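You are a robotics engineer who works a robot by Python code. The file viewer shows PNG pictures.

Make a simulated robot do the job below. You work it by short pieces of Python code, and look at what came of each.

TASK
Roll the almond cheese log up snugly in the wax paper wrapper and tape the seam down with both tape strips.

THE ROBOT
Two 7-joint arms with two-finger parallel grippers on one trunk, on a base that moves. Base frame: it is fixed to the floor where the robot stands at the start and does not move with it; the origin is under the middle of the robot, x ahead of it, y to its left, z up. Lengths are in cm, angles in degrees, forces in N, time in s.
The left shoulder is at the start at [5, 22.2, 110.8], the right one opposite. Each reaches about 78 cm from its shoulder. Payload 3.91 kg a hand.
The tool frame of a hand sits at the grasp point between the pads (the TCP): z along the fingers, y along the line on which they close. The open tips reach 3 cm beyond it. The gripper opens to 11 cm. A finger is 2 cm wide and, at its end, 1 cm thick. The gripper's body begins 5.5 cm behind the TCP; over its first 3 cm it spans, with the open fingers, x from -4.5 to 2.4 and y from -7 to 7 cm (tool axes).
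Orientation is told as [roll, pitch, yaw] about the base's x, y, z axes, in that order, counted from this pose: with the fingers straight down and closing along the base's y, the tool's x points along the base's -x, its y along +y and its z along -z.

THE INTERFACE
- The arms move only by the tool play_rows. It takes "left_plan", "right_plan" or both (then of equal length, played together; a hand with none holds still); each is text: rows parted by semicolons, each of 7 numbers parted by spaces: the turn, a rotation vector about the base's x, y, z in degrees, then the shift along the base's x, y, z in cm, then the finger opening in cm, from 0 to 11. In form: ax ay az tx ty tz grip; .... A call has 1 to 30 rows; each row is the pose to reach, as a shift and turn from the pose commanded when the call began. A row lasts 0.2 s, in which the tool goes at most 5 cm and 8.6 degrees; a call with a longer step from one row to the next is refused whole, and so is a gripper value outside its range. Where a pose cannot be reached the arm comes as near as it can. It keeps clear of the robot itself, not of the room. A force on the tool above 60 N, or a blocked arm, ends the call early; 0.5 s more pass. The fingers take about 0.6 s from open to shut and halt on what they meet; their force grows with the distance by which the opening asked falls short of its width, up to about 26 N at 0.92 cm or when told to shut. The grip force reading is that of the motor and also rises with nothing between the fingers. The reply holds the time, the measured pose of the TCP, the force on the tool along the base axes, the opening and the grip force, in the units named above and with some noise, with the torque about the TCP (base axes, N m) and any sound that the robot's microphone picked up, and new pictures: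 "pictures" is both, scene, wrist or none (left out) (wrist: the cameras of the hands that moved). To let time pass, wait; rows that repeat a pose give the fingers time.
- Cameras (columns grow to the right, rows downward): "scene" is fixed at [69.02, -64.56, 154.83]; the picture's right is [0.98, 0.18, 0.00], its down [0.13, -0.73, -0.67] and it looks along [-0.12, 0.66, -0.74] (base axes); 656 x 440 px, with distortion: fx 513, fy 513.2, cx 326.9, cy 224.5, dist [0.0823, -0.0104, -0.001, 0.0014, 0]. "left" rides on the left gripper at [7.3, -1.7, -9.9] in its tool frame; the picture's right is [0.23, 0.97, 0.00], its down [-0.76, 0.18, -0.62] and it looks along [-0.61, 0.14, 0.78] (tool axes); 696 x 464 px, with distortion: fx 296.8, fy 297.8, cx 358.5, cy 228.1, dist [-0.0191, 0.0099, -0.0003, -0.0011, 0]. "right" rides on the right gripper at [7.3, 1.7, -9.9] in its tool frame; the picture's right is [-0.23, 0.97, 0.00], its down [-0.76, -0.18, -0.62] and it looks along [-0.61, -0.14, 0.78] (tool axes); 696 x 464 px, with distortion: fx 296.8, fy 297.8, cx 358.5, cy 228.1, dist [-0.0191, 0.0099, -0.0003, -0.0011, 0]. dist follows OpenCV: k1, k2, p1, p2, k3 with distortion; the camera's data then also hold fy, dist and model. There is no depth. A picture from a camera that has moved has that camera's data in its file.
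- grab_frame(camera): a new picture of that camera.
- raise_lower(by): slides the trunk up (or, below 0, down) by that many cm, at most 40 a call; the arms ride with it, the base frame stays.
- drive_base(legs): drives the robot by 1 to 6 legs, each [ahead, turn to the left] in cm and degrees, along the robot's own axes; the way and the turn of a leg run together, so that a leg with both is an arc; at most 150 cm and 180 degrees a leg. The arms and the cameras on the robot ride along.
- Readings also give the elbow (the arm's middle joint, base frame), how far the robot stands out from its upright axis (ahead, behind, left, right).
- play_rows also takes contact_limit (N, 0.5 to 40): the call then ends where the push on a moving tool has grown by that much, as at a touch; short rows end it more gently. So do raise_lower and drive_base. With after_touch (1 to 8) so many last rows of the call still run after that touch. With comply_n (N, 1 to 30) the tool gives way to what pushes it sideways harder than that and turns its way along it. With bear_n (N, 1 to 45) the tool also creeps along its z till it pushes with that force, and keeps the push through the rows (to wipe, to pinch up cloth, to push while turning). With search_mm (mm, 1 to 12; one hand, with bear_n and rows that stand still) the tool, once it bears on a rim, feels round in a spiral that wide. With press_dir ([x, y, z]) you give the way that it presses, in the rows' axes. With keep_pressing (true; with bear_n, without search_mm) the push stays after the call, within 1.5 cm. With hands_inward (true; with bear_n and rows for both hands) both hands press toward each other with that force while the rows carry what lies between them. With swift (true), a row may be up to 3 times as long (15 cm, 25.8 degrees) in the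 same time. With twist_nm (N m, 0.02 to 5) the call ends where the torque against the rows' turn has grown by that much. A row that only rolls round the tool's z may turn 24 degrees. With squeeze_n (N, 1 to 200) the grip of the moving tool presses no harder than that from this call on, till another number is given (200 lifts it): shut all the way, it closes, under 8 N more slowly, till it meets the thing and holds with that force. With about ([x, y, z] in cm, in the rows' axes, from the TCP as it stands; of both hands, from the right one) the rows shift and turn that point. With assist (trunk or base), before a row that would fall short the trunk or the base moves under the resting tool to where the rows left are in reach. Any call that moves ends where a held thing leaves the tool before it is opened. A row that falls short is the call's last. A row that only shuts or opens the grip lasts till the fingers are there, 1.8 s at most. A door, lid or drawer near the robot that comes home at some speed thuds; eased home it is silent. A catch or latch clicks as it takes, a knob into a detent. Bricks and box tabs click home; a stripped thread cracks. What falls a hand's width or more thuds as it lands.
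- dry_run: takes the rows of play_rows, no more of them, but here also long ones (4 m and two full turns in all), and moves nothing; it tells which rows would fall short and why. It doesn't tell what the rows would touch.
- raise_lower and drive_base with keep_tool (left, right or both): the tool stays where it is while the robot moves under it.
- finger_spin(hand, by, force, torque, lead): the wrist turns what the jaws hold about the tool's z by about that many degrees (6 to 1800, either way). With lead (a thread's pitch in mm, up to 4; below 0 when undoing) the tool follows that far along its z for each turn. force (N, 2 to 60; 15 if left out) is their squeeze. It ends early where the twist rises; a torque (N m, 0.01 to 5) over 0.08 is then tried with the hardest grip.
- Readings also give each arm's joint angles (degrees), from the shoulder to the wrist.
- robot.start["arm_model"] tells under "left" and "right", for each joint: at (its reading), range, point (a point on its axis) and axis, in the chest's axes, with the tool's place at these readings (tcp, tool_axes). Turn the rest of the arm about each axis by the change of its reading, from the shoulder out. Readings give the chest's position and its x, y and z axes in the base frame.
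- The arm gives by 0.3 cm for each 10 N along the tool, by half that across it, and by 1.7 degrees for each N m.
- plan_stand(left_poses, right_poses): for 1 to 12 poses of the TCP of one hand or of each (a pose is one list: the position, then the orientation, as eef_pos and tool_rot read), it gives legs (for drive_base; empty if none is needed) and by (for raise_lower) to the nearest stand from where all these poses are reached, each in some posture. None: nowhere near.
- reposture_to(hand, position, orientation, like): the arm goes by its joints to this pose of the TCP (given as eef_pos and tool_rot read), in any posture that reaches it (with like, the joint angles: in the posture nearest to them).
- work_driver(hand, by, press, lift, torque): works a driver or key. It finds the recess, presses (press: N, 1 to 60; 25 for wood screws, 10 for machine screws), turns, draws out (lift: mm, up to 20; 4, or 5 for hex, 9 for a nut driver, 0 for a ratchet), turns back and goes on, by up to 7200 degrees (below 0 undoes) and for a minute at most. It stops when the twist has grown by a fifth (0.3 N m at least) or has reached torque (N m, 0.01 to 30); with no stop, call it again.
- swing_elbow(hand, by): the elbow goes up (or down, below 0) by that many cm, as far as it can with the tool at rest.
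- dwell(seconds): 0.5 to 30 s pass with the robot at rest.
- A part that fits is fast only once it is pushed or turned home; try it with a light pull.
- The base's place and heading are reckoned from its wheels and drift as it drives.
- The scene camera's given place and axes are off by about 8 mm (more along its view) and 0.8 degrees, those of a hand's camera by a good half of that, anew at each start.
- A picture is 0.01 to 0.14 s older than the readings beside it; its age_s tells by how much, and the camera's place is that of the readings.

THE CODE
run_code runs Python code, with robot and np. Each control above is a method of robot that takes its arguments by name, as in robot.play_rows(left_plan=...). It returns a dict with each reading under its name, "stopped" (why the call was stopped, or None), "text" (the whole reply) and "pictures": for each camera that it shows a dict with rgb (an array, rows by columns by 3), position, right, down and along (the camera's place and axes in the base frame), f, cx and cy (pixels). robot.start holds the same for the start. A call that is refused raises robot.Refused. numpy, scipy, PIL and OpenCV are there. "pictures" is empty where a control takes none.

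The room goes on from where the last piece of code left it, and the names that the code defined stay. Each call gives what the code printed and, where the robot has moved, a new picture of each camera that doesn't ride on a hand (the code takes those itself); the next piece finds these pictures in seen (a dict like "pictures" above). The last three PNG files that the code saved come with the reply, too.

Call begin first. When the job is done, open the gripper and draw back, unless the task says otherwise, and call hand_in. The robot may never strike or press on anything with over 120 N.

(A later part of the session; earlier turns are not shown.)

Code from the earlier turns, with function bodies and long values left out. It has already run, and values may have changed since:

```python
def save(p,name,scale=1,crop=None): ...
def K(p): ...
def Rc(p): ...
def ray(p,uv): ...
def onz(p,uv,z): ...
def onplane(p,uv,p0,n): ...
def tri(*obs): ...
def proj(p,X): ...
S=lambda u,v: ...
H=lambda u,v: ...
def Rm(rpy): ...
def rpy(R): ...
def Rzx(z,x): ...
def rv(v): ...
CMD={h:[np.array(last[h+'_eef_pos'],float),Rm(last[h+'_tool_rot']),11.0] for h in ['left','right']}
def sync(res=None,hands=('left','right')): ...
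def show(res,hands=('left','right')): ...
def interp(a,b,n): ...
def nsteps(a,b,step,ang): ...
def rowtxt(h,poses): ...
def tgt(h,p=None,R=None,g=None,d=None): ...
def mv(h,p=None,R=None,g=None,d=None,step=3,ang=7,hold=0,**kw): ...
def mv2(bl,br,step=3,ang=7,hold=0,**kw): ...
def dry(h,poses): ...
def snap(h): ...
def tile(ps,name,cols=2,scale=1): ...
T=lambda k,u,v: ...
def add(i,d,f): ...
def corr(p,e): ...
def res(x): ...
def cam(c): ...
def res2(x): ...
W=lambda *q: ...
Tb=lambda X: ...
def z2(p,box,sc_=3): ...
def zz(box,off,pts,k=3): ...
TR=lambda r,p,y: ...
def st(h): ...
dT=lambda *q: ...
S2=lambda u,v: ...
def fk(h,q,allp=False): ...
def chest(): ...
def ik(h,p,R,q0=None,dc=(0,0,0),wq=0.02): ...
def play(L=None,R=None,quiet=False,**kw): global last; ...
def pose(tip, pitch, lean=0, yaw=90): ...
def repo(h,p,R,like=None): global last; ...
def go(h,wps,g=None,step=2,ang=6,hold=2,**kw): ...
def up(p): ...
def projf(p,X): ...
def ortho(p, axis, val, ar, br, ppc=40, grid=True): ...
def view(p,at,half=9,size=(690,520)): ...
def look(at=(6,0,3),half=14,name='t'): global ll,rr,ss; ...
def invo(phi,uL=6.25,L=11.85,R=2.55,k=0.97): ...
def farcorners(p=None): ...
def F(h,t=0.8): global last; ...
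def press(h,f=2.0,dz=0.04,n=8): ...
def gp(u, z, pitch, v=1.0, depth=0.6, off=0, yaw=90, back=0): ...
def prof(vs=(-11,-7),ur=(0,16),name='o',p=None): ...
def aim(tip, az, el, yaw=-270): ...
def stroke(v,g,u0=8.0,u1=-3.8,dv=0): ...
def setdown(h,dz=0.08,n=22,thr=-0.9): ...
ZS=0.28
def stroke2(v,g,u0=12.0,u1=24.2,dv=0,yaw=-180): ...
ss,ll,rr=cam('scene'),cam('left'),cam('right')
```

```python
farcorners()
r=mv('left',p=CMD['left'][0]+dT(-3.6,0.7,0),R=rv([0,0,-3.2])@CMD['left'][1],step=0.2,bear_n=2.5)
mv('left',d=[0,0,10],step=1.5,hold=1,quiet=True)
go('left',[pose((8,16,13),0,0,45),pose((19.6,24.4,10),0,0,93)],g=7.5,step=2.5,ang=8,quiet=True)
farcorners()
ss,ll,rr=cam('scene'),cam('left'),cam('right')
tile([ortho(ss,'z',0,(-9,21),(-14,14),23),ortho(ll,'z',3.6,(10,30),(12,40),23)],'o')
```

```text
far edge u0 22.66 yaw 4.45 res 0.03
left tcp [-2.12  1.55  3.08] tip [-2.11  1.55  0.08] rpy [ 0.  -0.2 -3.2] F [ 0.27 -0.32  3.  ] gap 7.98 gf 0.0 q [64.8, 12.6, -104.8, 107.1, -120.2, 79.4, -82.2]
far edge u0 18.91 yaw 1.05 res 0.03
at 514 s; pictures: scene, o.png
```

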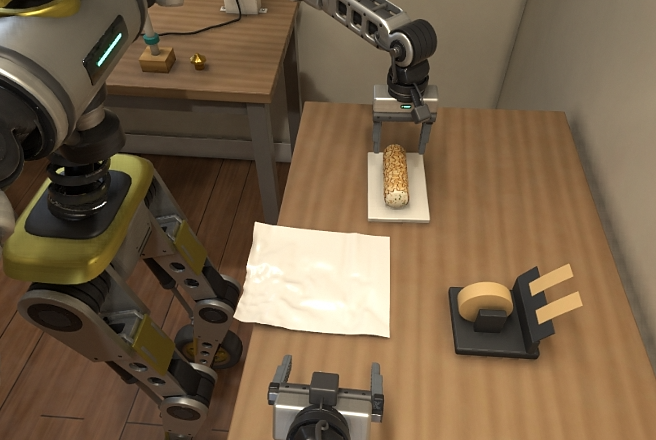

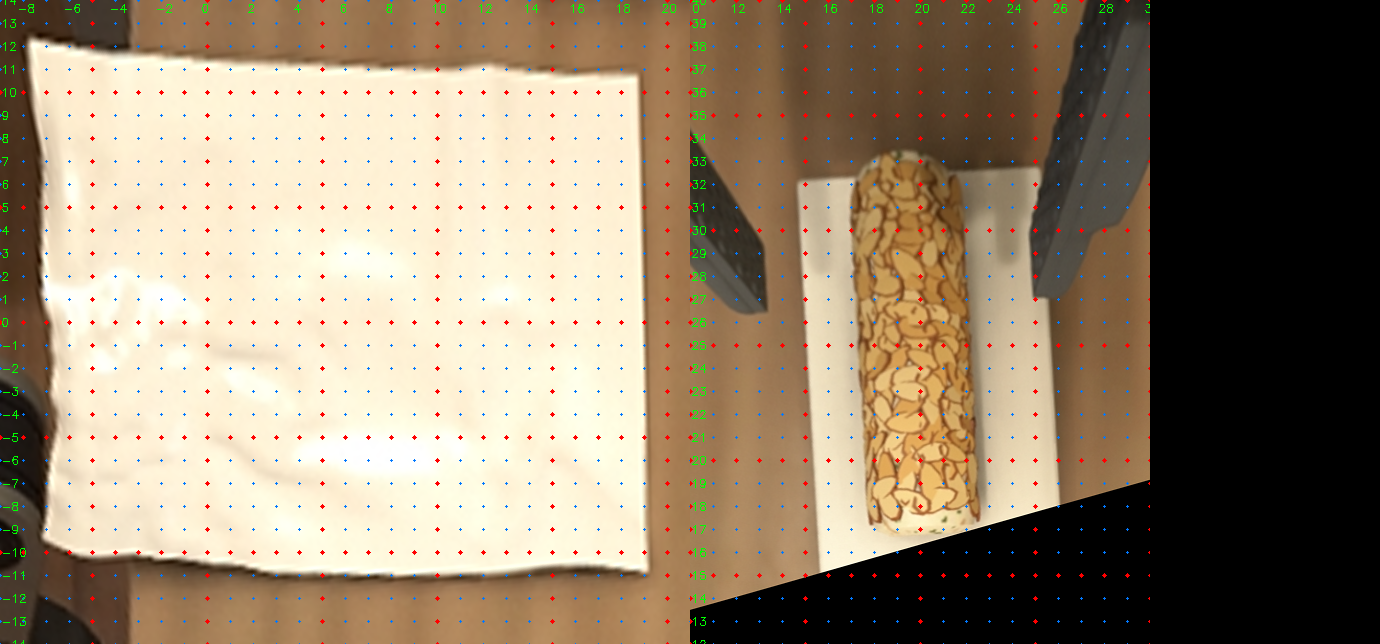

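```python
go('left',[pose((19.65,24.5,2.6),0,0,93)],step=1.0,quiet=True)
mv('left',g=0,hold=3,squeeze_n=9)
mv('left',d=[0,0,4],step=0.8,hold=1,quiet=True)
go('left',[pose((7.05,0,6),0,0,91),pose((7.05,0,2.1),0,0,91)],step=1.6,quiet=True)
print(F('left'))
setdown('left')
mv('left',g=5.7,hold=2,quiet=True);mv('left',g=7.5,hold=2,quiet=True)
mv('left',d=[0,0,9],step=1.5,hold=1,quiet=True)
go('left',[pose((6,3,14),0,50,90)],g=5,step=2,quiet=True)
go('right',[(*pose((7,-19,9),0,-58,-270),9)],step=2,quiet=True)
farcorners()
look(at=(4,-2,2),half=14);prof(ur=(-8,12),vs=(-7,2))
```

```text
left tcp [19.7  24.53  5.4 ] tip [19.68 24.52  2.4 ] rpy [ 0.3  0.1 92.9] F [ 0.08 -0.21  0.1 ] gap 4.96 gf 8.0 q [66.7, 38.2, -85.7, 78.7, -105.9, 76.7, -45.1]
[-0.96  0.48 -2.6 ]
down 10 [0.01 0.1  0.4 ]
left tcp [ 7.03 -0.06  4.39] tip [ 7.01 -0.06  1.39] rpy [ 0.3  0.  91.1] F [0.01 0.1  0.4 ] gap 4.96 gf 7.6 q [62.8, 9.6, -92.4, 89.1, -116.6, 83.1, -7.1]
far edge u0 18.71 yaw 1.29 res 0.02
at 544 s; pictures: scene, t.png, o.png
```

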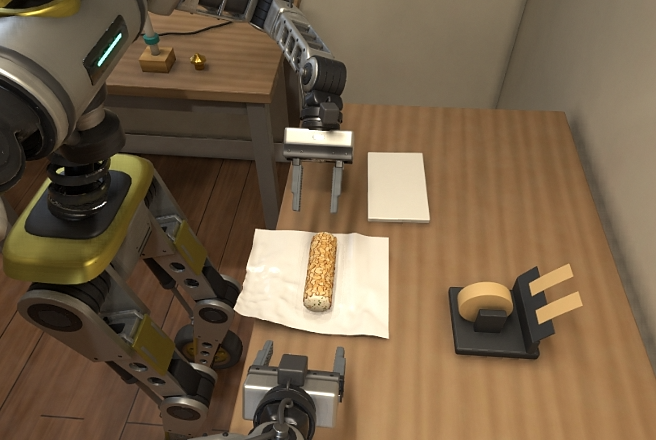

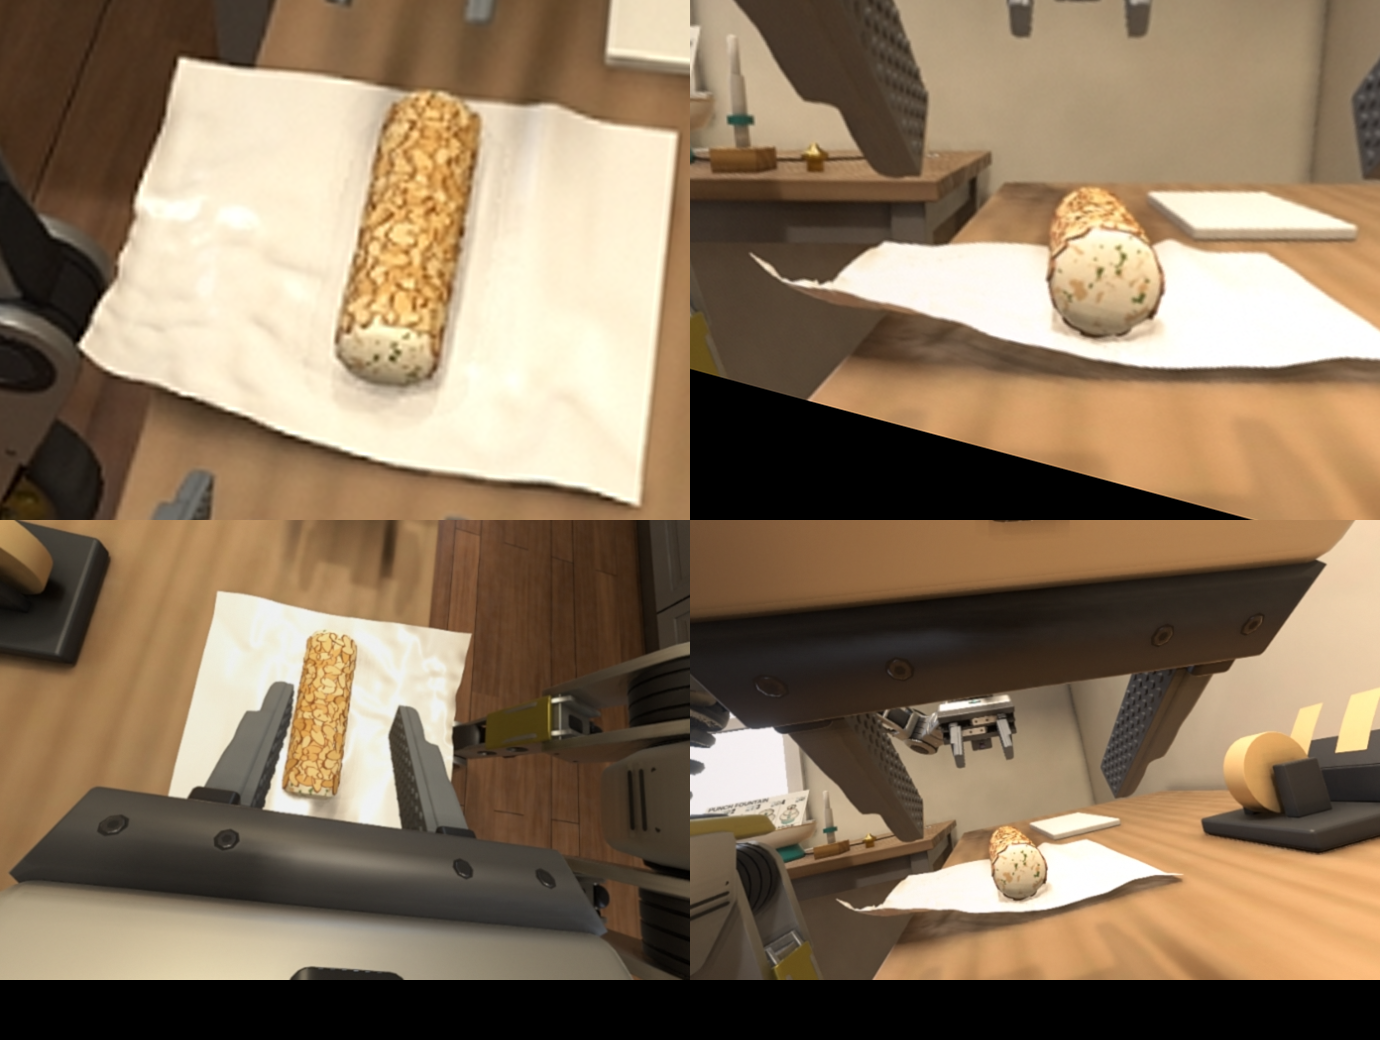

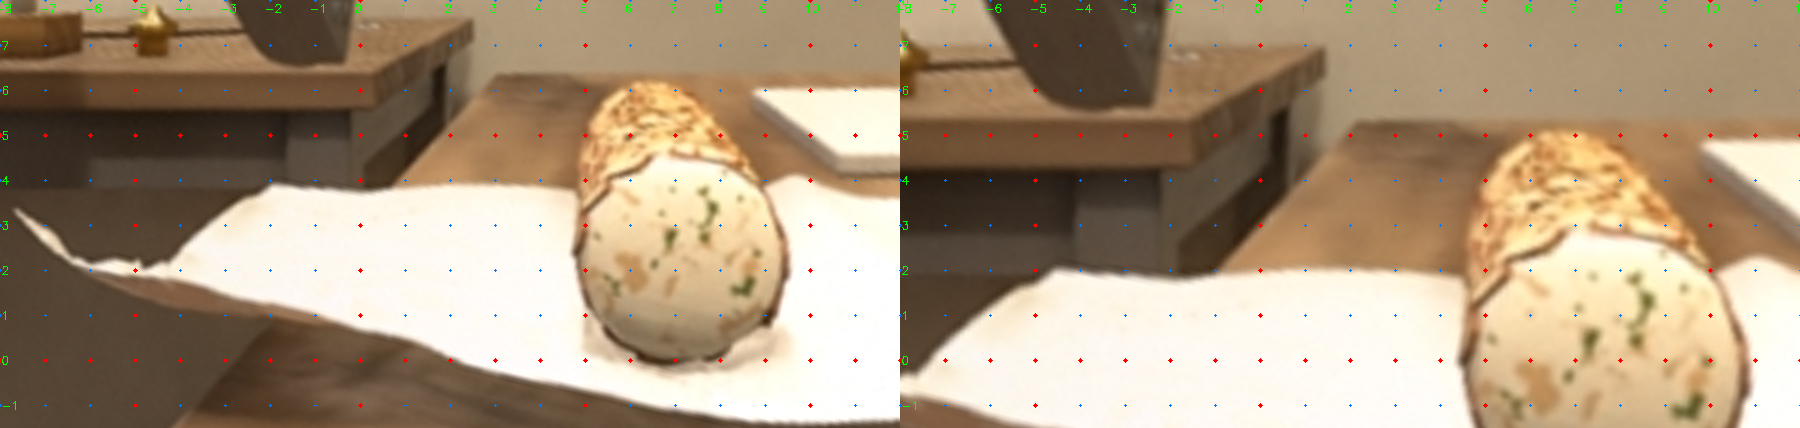

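```python
wp=[pose(t,a,60,90) for t,a in [((-2,2,12),-10),((-6.7,2,8),-35),((-7.5,2,3.8),-52),((-7.5,2,0.9),-52),((-5.8,2,0.8),-52)]]
r=dry('left',[[*w,5] for w in wp])
if 'every row' in r['text']:
    go('left',wp[:4],g=5,quiet=True);go('left',wp[4:],step=0.5)
    look(at=(-2,-2,2),half=12)
```

```text
every row is in reach
left tcp [-6.9   4.78  1.74] tip [-5.73  2.17  0.82] rpy [-68.7  32.5  36. ] F [ 0.99 -0.19 -0.1 ] gap 5.06 gf 0.1 q [-4.1, 45.6, -63.6, 113.2, -158.3, -2.1, -61.7]
at 549 s; pictures: scene, t.png
```

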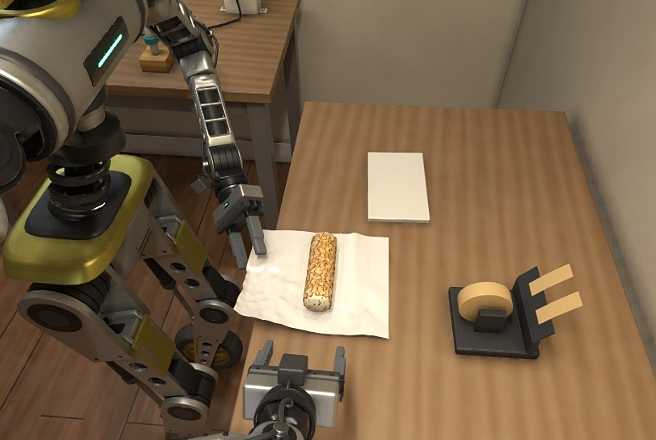

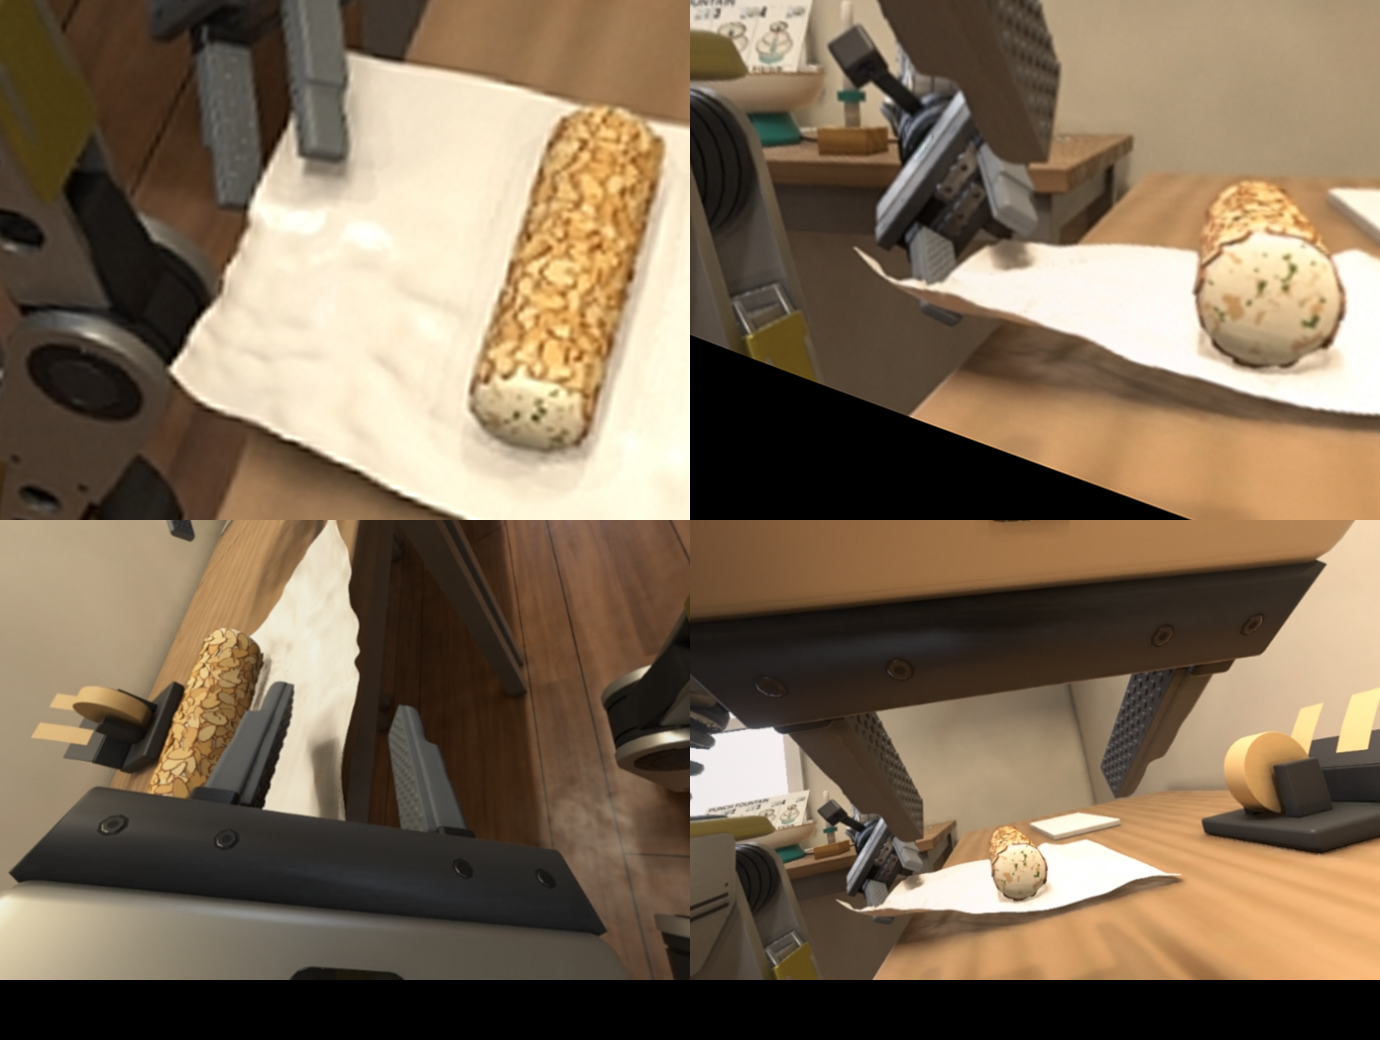

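```python
go('left',[(CMD['left'][0],CMD['left'][1],g) for g in (4,3,2,1.2,0.6,0,0)],squeeze_n=12)
farcorners();rr=cam('right');prof(ur=(0,16),vs=(-7,),name='o0')
wp=[]
for phi in range(10,91,10):
    u,z=invo(phi,uL=6.9,L=12.6);wp.append(pose((u,2.1-0.2*phi/90,z),max(-52,phi-90),60,90))
go('left',wp,step=0.7,ang=4)
farcorners()
look(at=(5,-2,5),half=12)
```

```text
left tcp [-6.89  4.75  1.74] tip [-5.72  2.14  0.82] rpy [-68.7  32.5  36. ] F [-0.36  0.53 -0.2 ] gap 0.2 gf 13.0 q [-4.2, 45.5, -63.5, 113.3, -158.3, -2.0, -61.8]
far edge u0 18.69 yaw 1.83 res 0.02
left tcp [ 4.4   4.47 12.41] tip [ 4.39  1.87 10.92] rpy [-0.1 60.2 89.8] F [-0.55 -0.56  0.  ] gap 0.2 gf 13.3 q [23.8, 40.2, -49.3, 113.5, -93.2, 50.8, -51.1]
far edge u0 18.68 yaw 1.73 res 0.02
at 558 s; pictures: scene, o0.png, t.png
```

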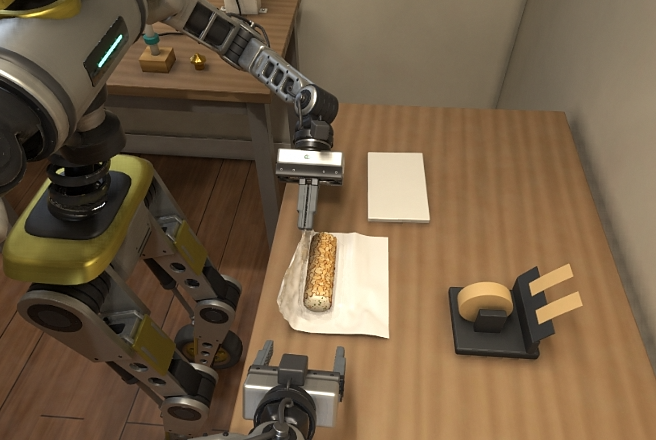

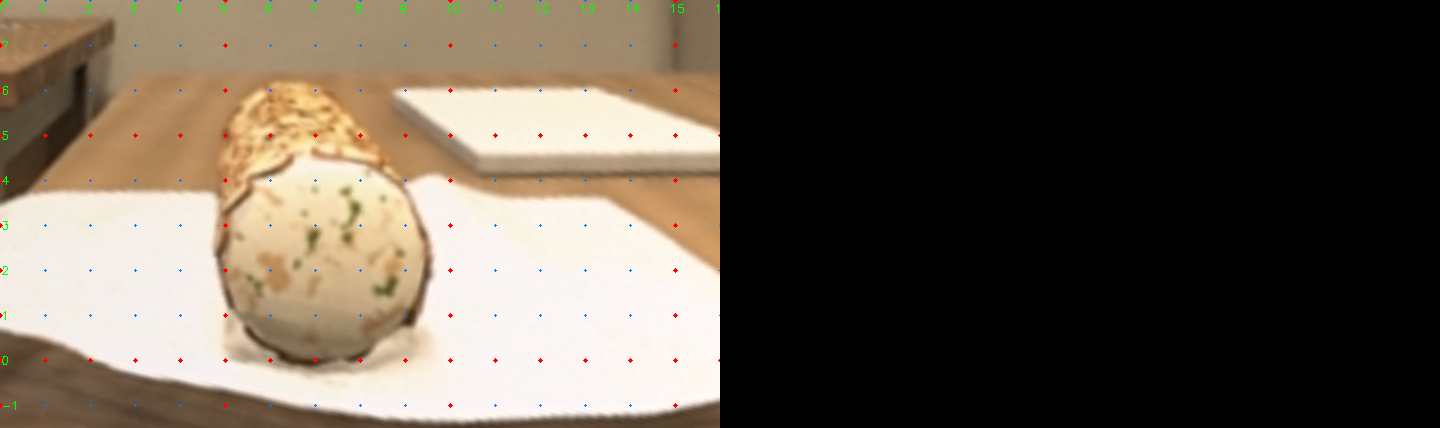

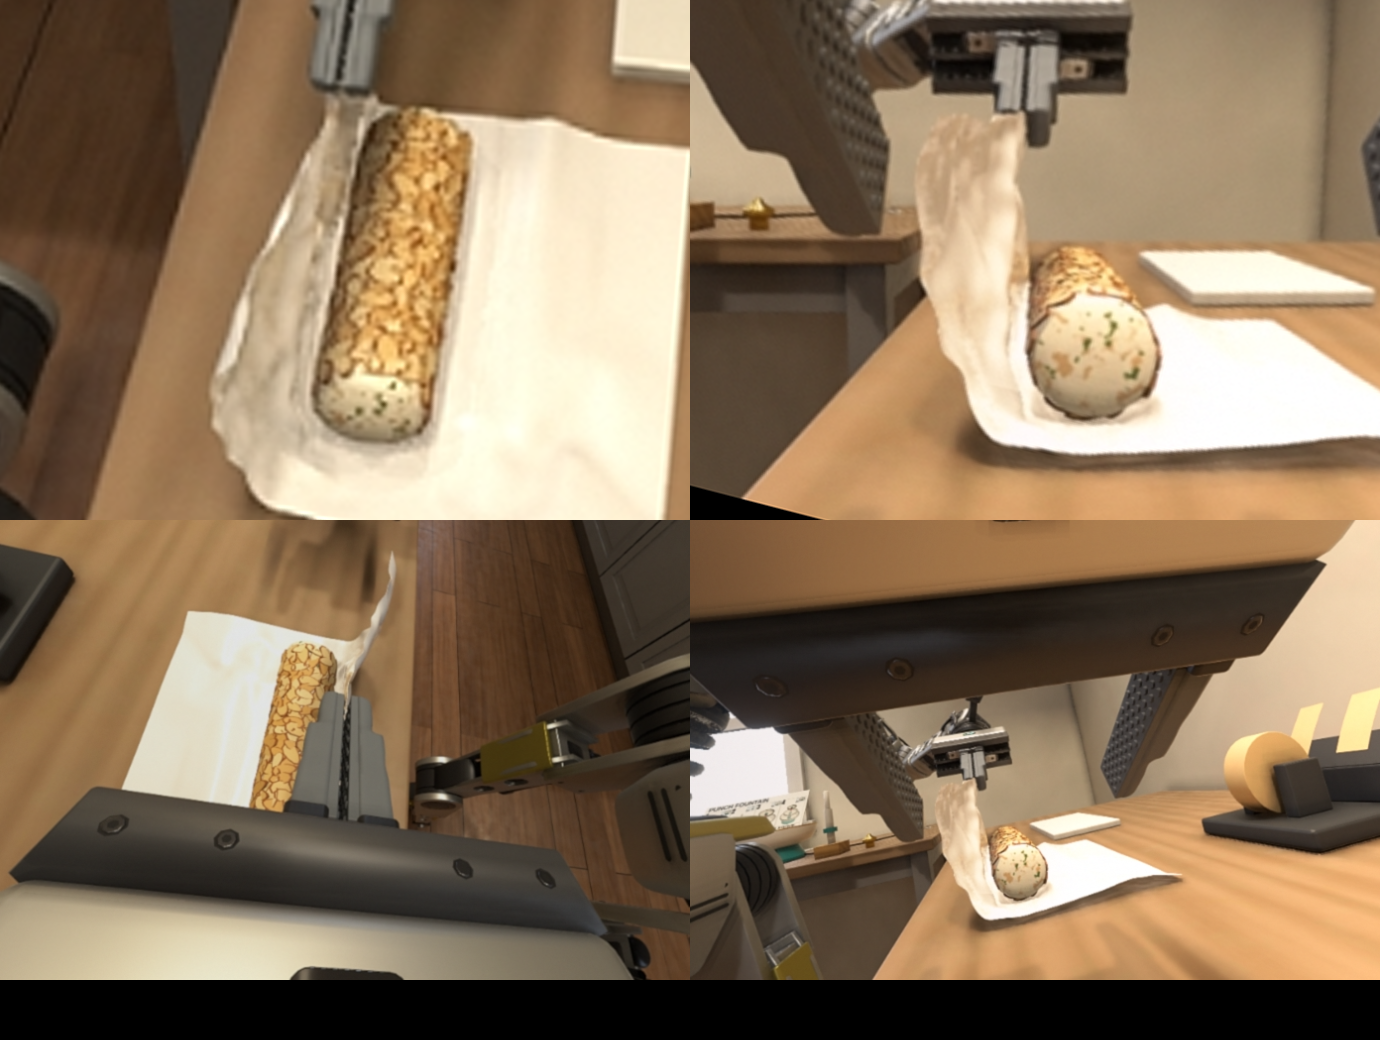

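```python
wp=[]
for phi in range(100,161,10):
    u,z=invo(phi,uL=7.1,L=12.8,k=1.0);wp.append(pose((u,1.9,z),min(55,phi-90),60.5,90))
print(u,z)
go('left',wp,step=0.4,ang=3)
farcorners()
look(at=(7,-2,4),half=12);prof()
```

```text
11.564416263300462 6.88856795302889
left tcp [12.74  4.52  7.63] tip [11.53  1.91  6.78] rpy [ 71.   29.7 145.4] F [0.91 0.02 0.5 ] gap 0.2 gf 13.4 q [41.5, 17.9, -51.4, 56.0, -63.2, 84.5, -42.0]
far edge u0 18.72 yaw 1.73 res 0.03
at 565 s; pictures: scene, t.png, o.png
```

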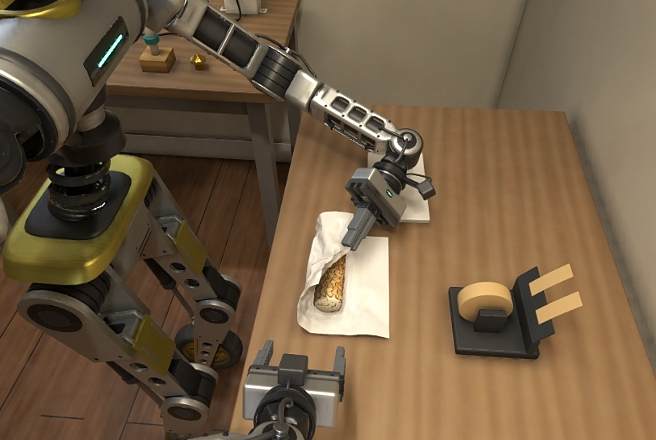

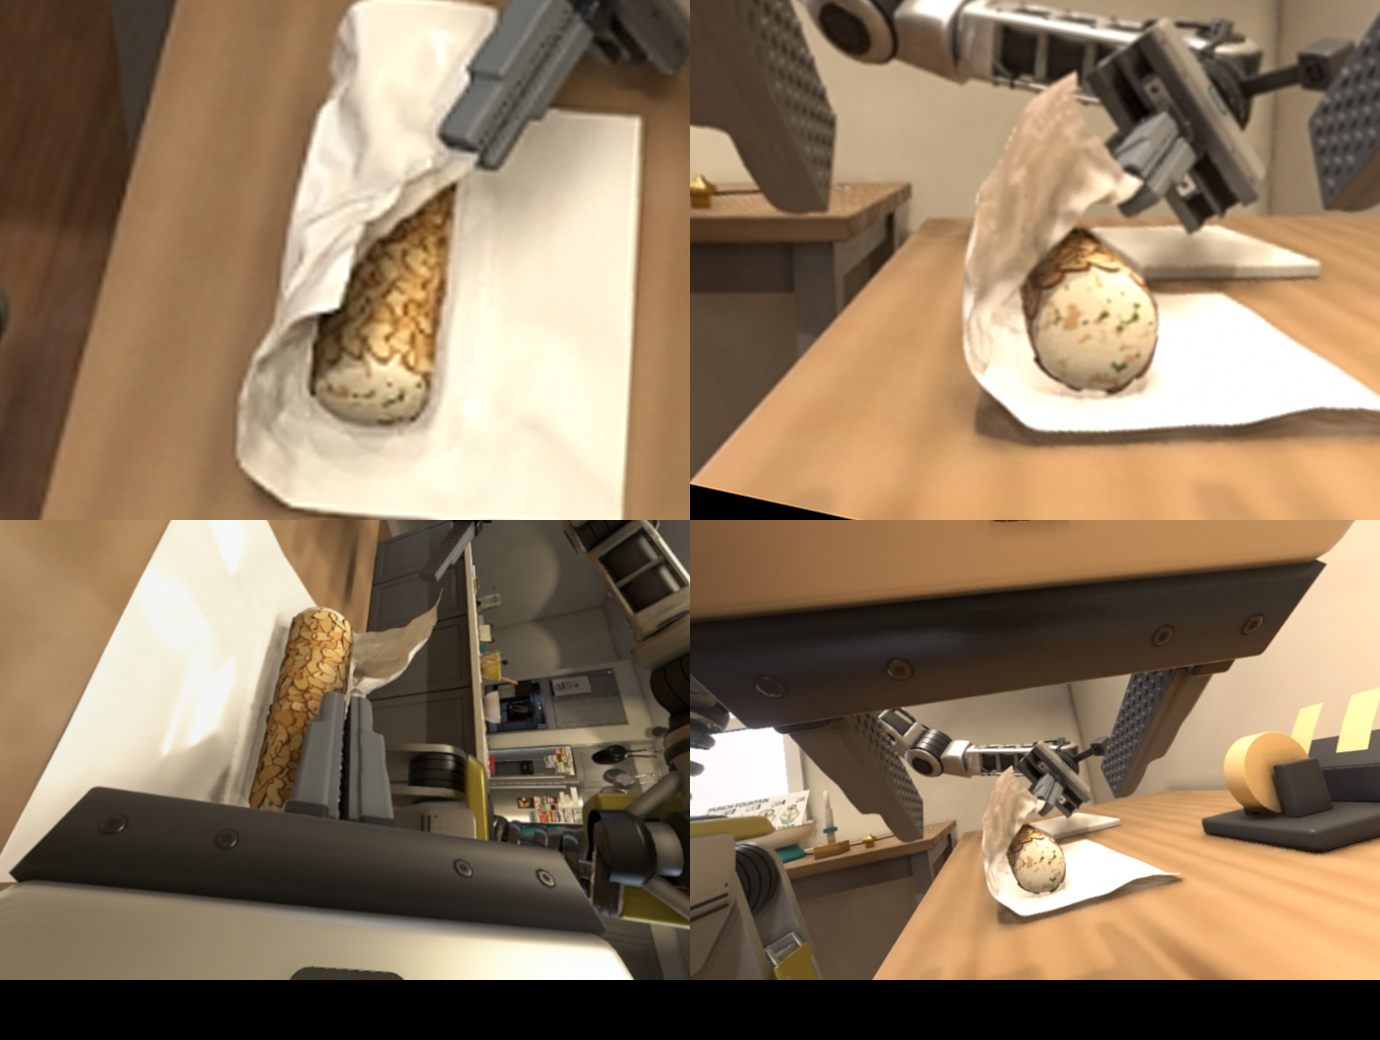

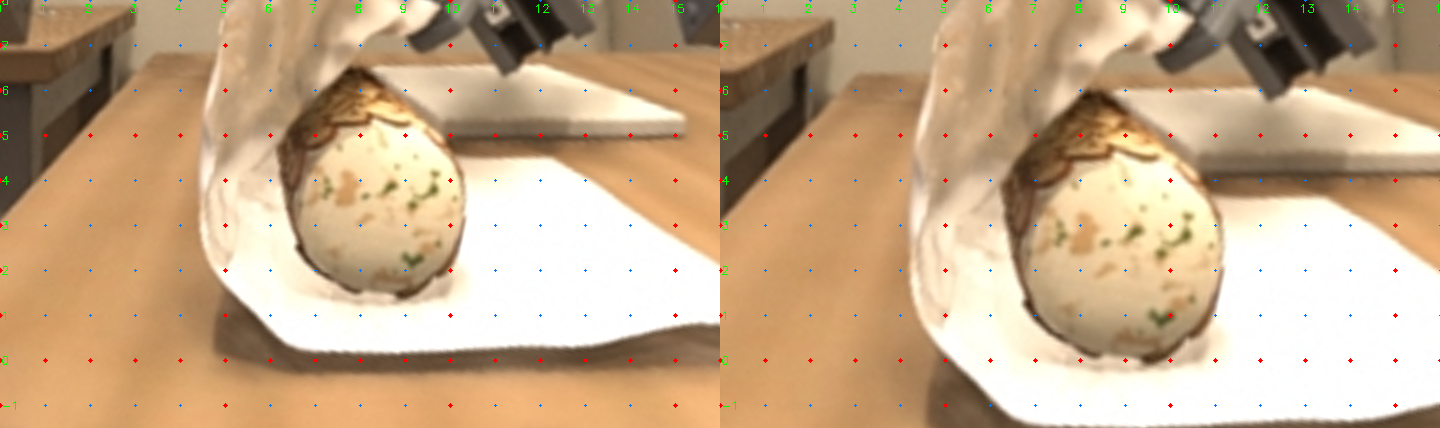

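```python
mv('right',g=0,hold=6,quiet=True,squeeze_n=200);st('right')
go('right',[pose((1.5,-17,8.5),0,-62,-270),pose((1.5,-4.5,7.3),0,-62,-270)],step=1.2,quiet=True)
go('right',[pose((6.5,-4.5,7.3),0,-62,-270)],step=0.3)
farcorners()
look(at=(8,-3,4),half=11);prof()
```

```text
right tcp [  7.01 -21.43  10.49] tip [  7.02 -18.88   8.91] rpy [ -0.1 -58.2  89.9] F [ 0.2  -0.02  0.3 ] gap 0.0 gf 20.2 q [37.3, 70.5, -64.8, 95.4, -43.3, 57.4, 81.0]
right tcp [ 6.53 -7.1   8.58] tip [ 6.53 -4.45  7.17] rpy [  0.5 -62.   89.3] F [-0.01 -0.1   0.4 ] gap 0.0 gf 20.2 q [39.6, 55.2, -72.4, 102.5, -55.4, 40.0, 95.7]
far edge u0 17.69 yaw 3.59 res 0.03
at 576 s; pictures: scene, t.png, o.png
```

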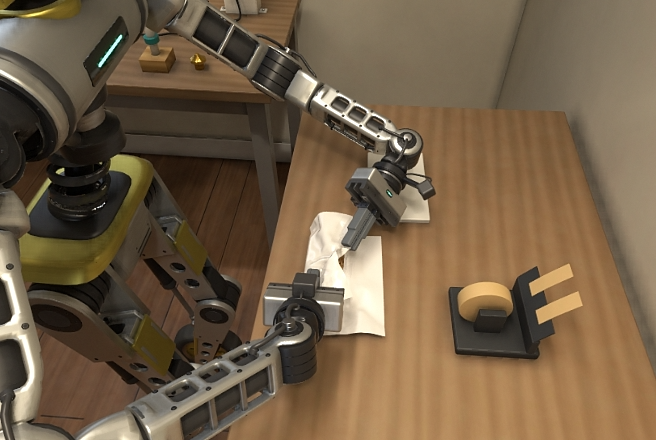

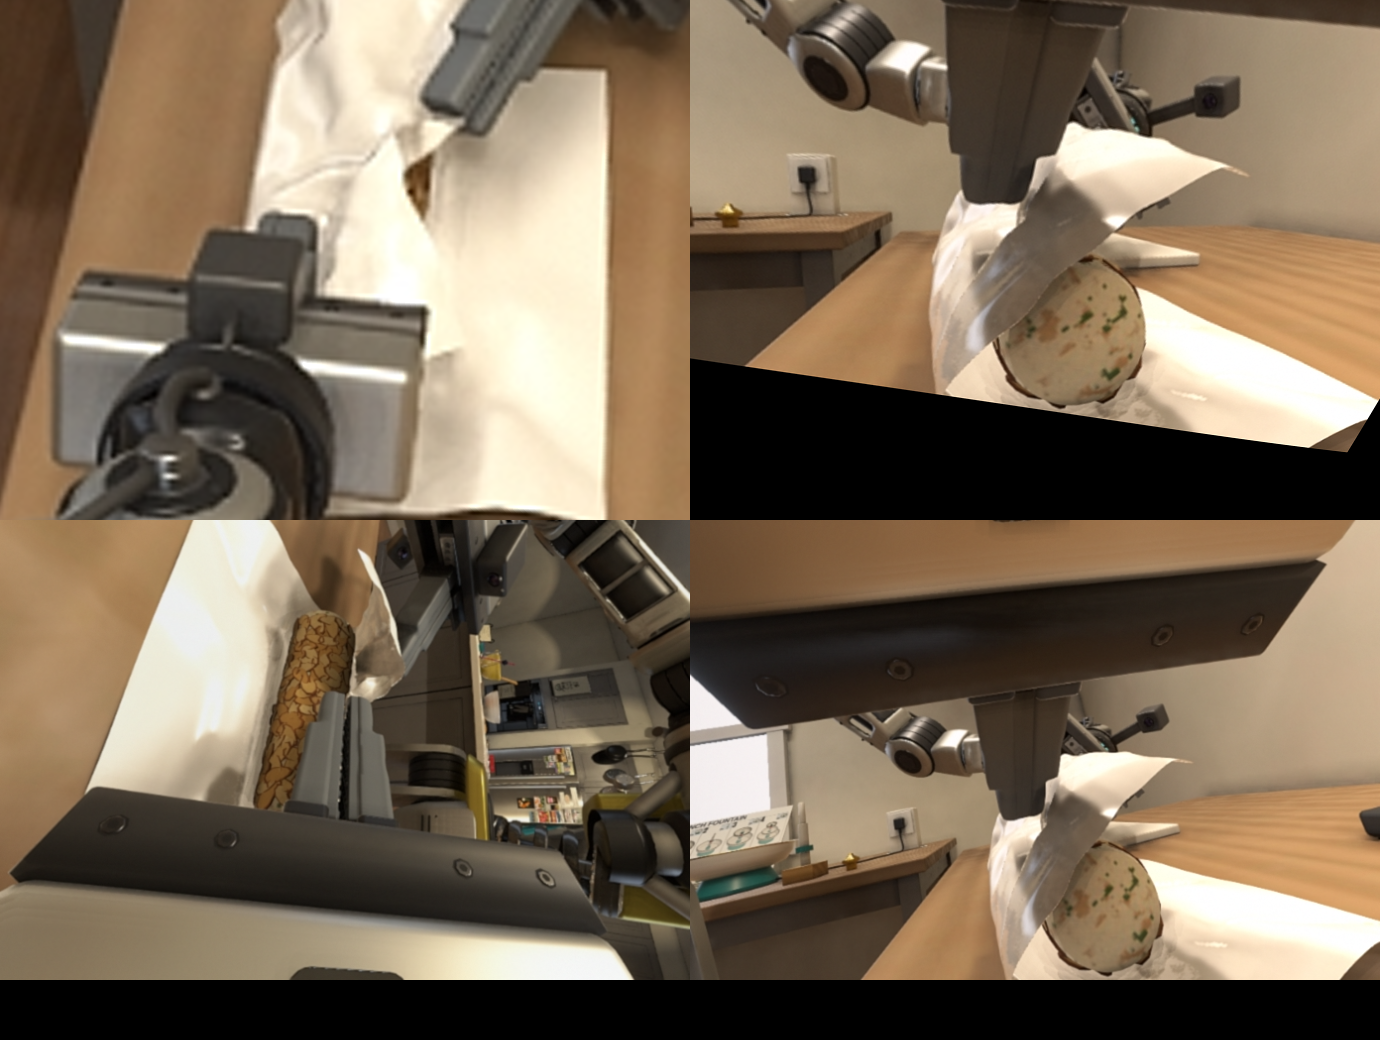

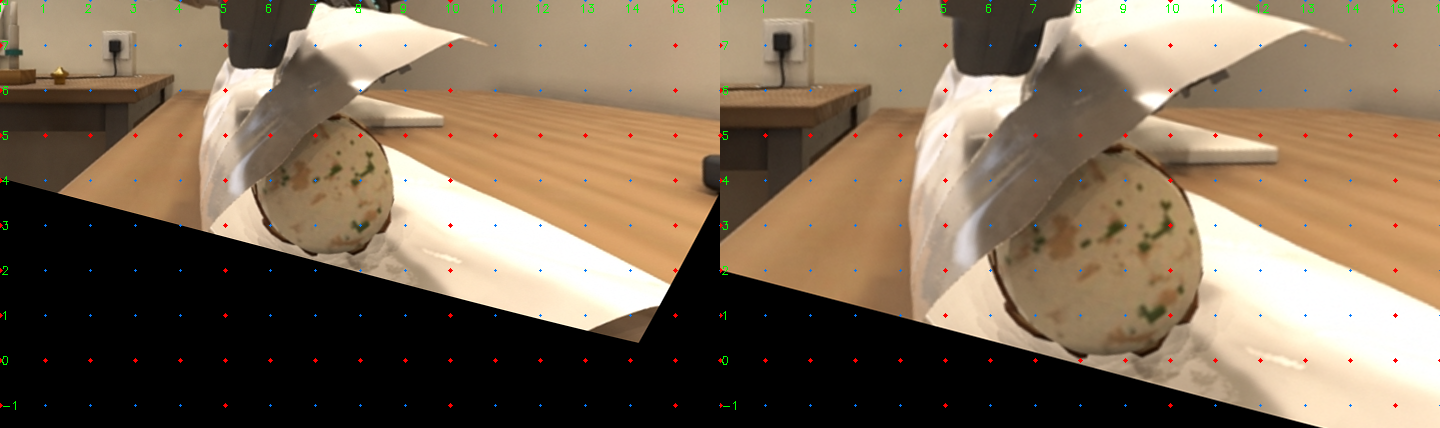

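```python
mv2([*pose((12.6,1.9,6.2),55,60.5,90),0],[*pose((8.4,-4.7,6.7),0,-62,-270),0],step=0.12,hold=1)
farcorners();print(F('left'),F('right'))
look(at=(8,-3,4),half=11);prof()
```

```text
left tcp [13.86  4.44  7.  ] tip [12.65  1.83  6.15] rpy [ 71.   29.7 145.4] F [-0.41 -0.07  0.2 ] gap 0.2 gf 13.3 q [43.4, 15.4, -51.6, 49.3, -63.2, 86.2, -45.0]
right tcp [ 8.51 -7.14  7.98] tip [ 8.52 -4.49  6.57] rpy [  0.5 -61.9  89.3] F [-0.88  1.48 -0.4 ] gap 0.0 gf 20.6 q [40.6, 52.5, -71.7, 97.4, -54.3, 42.6, 94.1]
far edge u0 17.41 yaw 9.70 res 1.22
[ 0.55  0.56 -1.2 ] [ 0.31 -1.03  0.4 ]
at 582 s; pictures: scene, t.png, o.png
```

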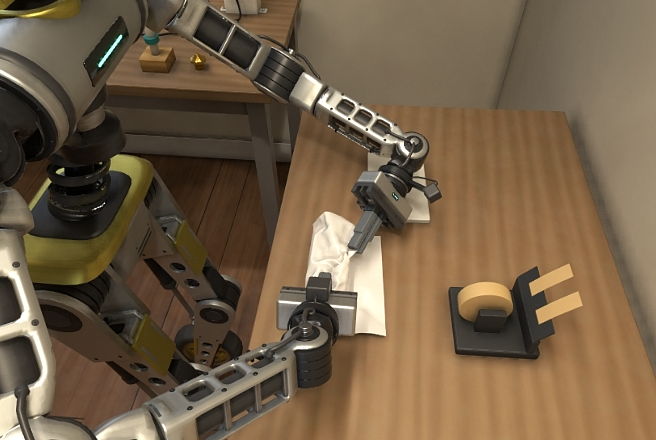

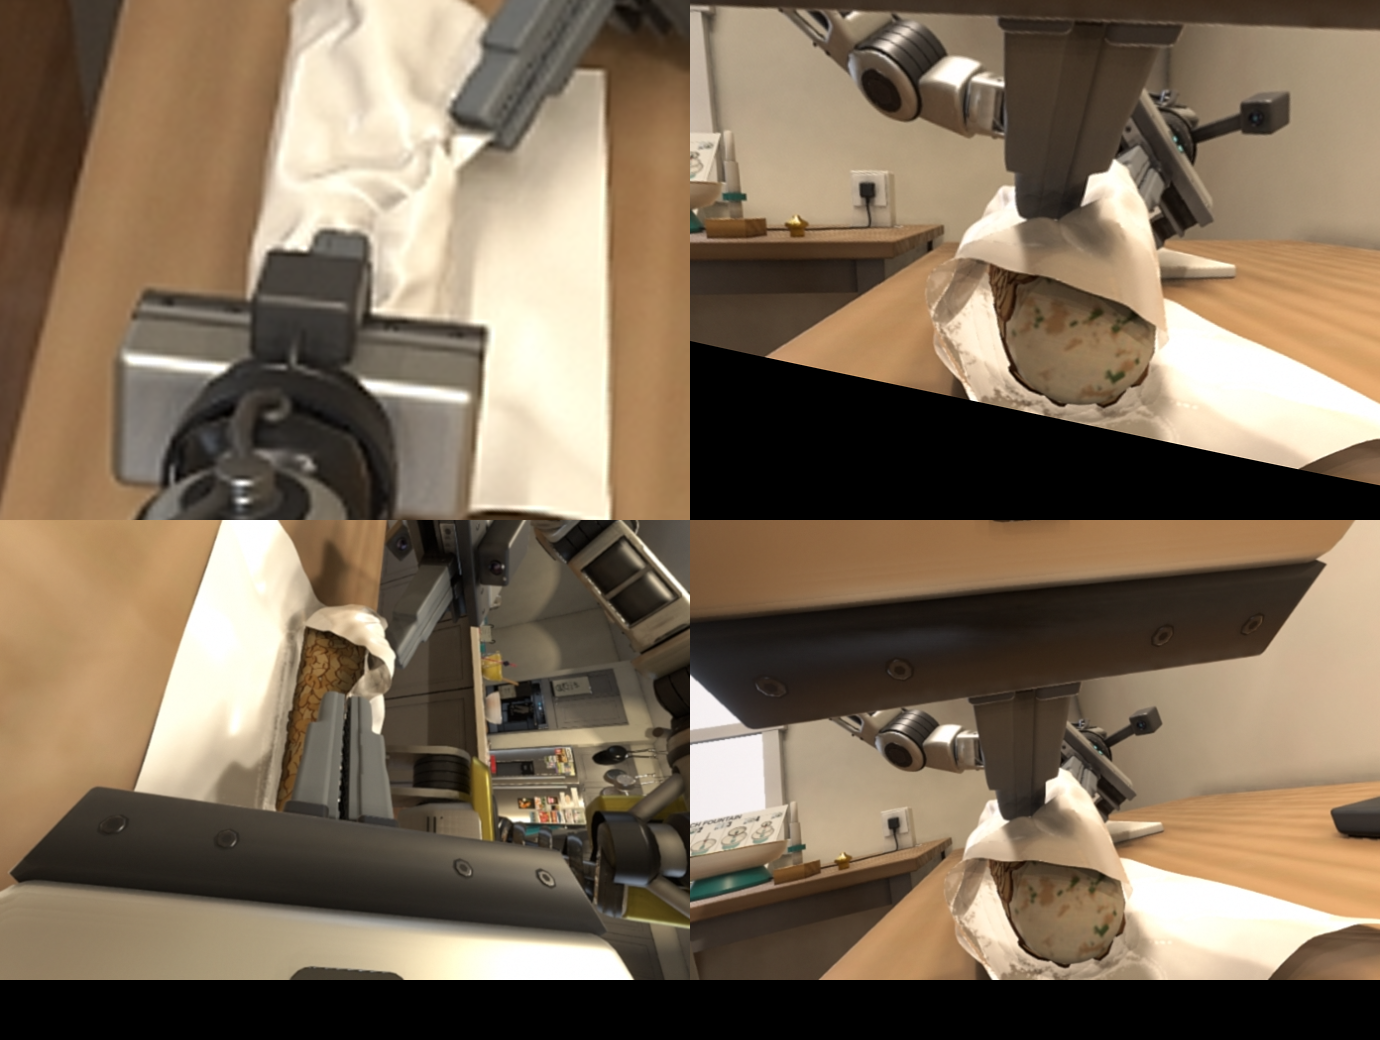

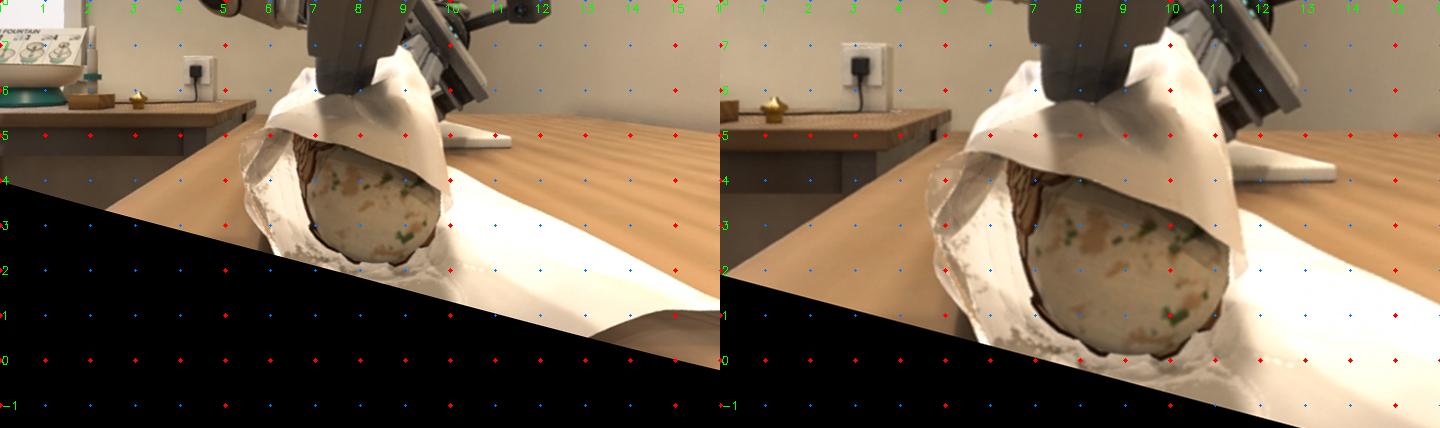

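```python
go('right',[pose((7.5,-5.5,9.0),0,-62,-270),pose((7.5,-17,10),0,-60,-270)],step=0.8,quiet=True)
mv('right',g=9,hold=4,quiet=True)
look(at=(8,-3,4),half=11,name='t0')
wp=[]
for phi in range(150,49,-10):
    u,z=invo(phi,uL=8.0,L=14.0,k=0.93);wp.append(pose((u,1.9,z),min(55,phi-90),60.5,90))
print(u,z)
go('left',wp,step=0.6,ang=3)
farcorners()
look(at=(6,-2,4),half=12);prof()
```

```text
-0.992243519722197 9.299442761616879
left tcp [-2.08  4.49 10.4 ] tip [-1.13  1.88  9.26] rpy [-59.4  41.9  41.6] F [-0.05 -0.6   0.3 ] gap 0.2 gf 13.1 q [2.9, 47.4, -52.8, 127.9, -130.6, 22.6, -66.0]
far edge u0 17.78 yaw 2.88 res 0.02
at 598 s; pictures: scene, t0.png, t.png, o.png
```

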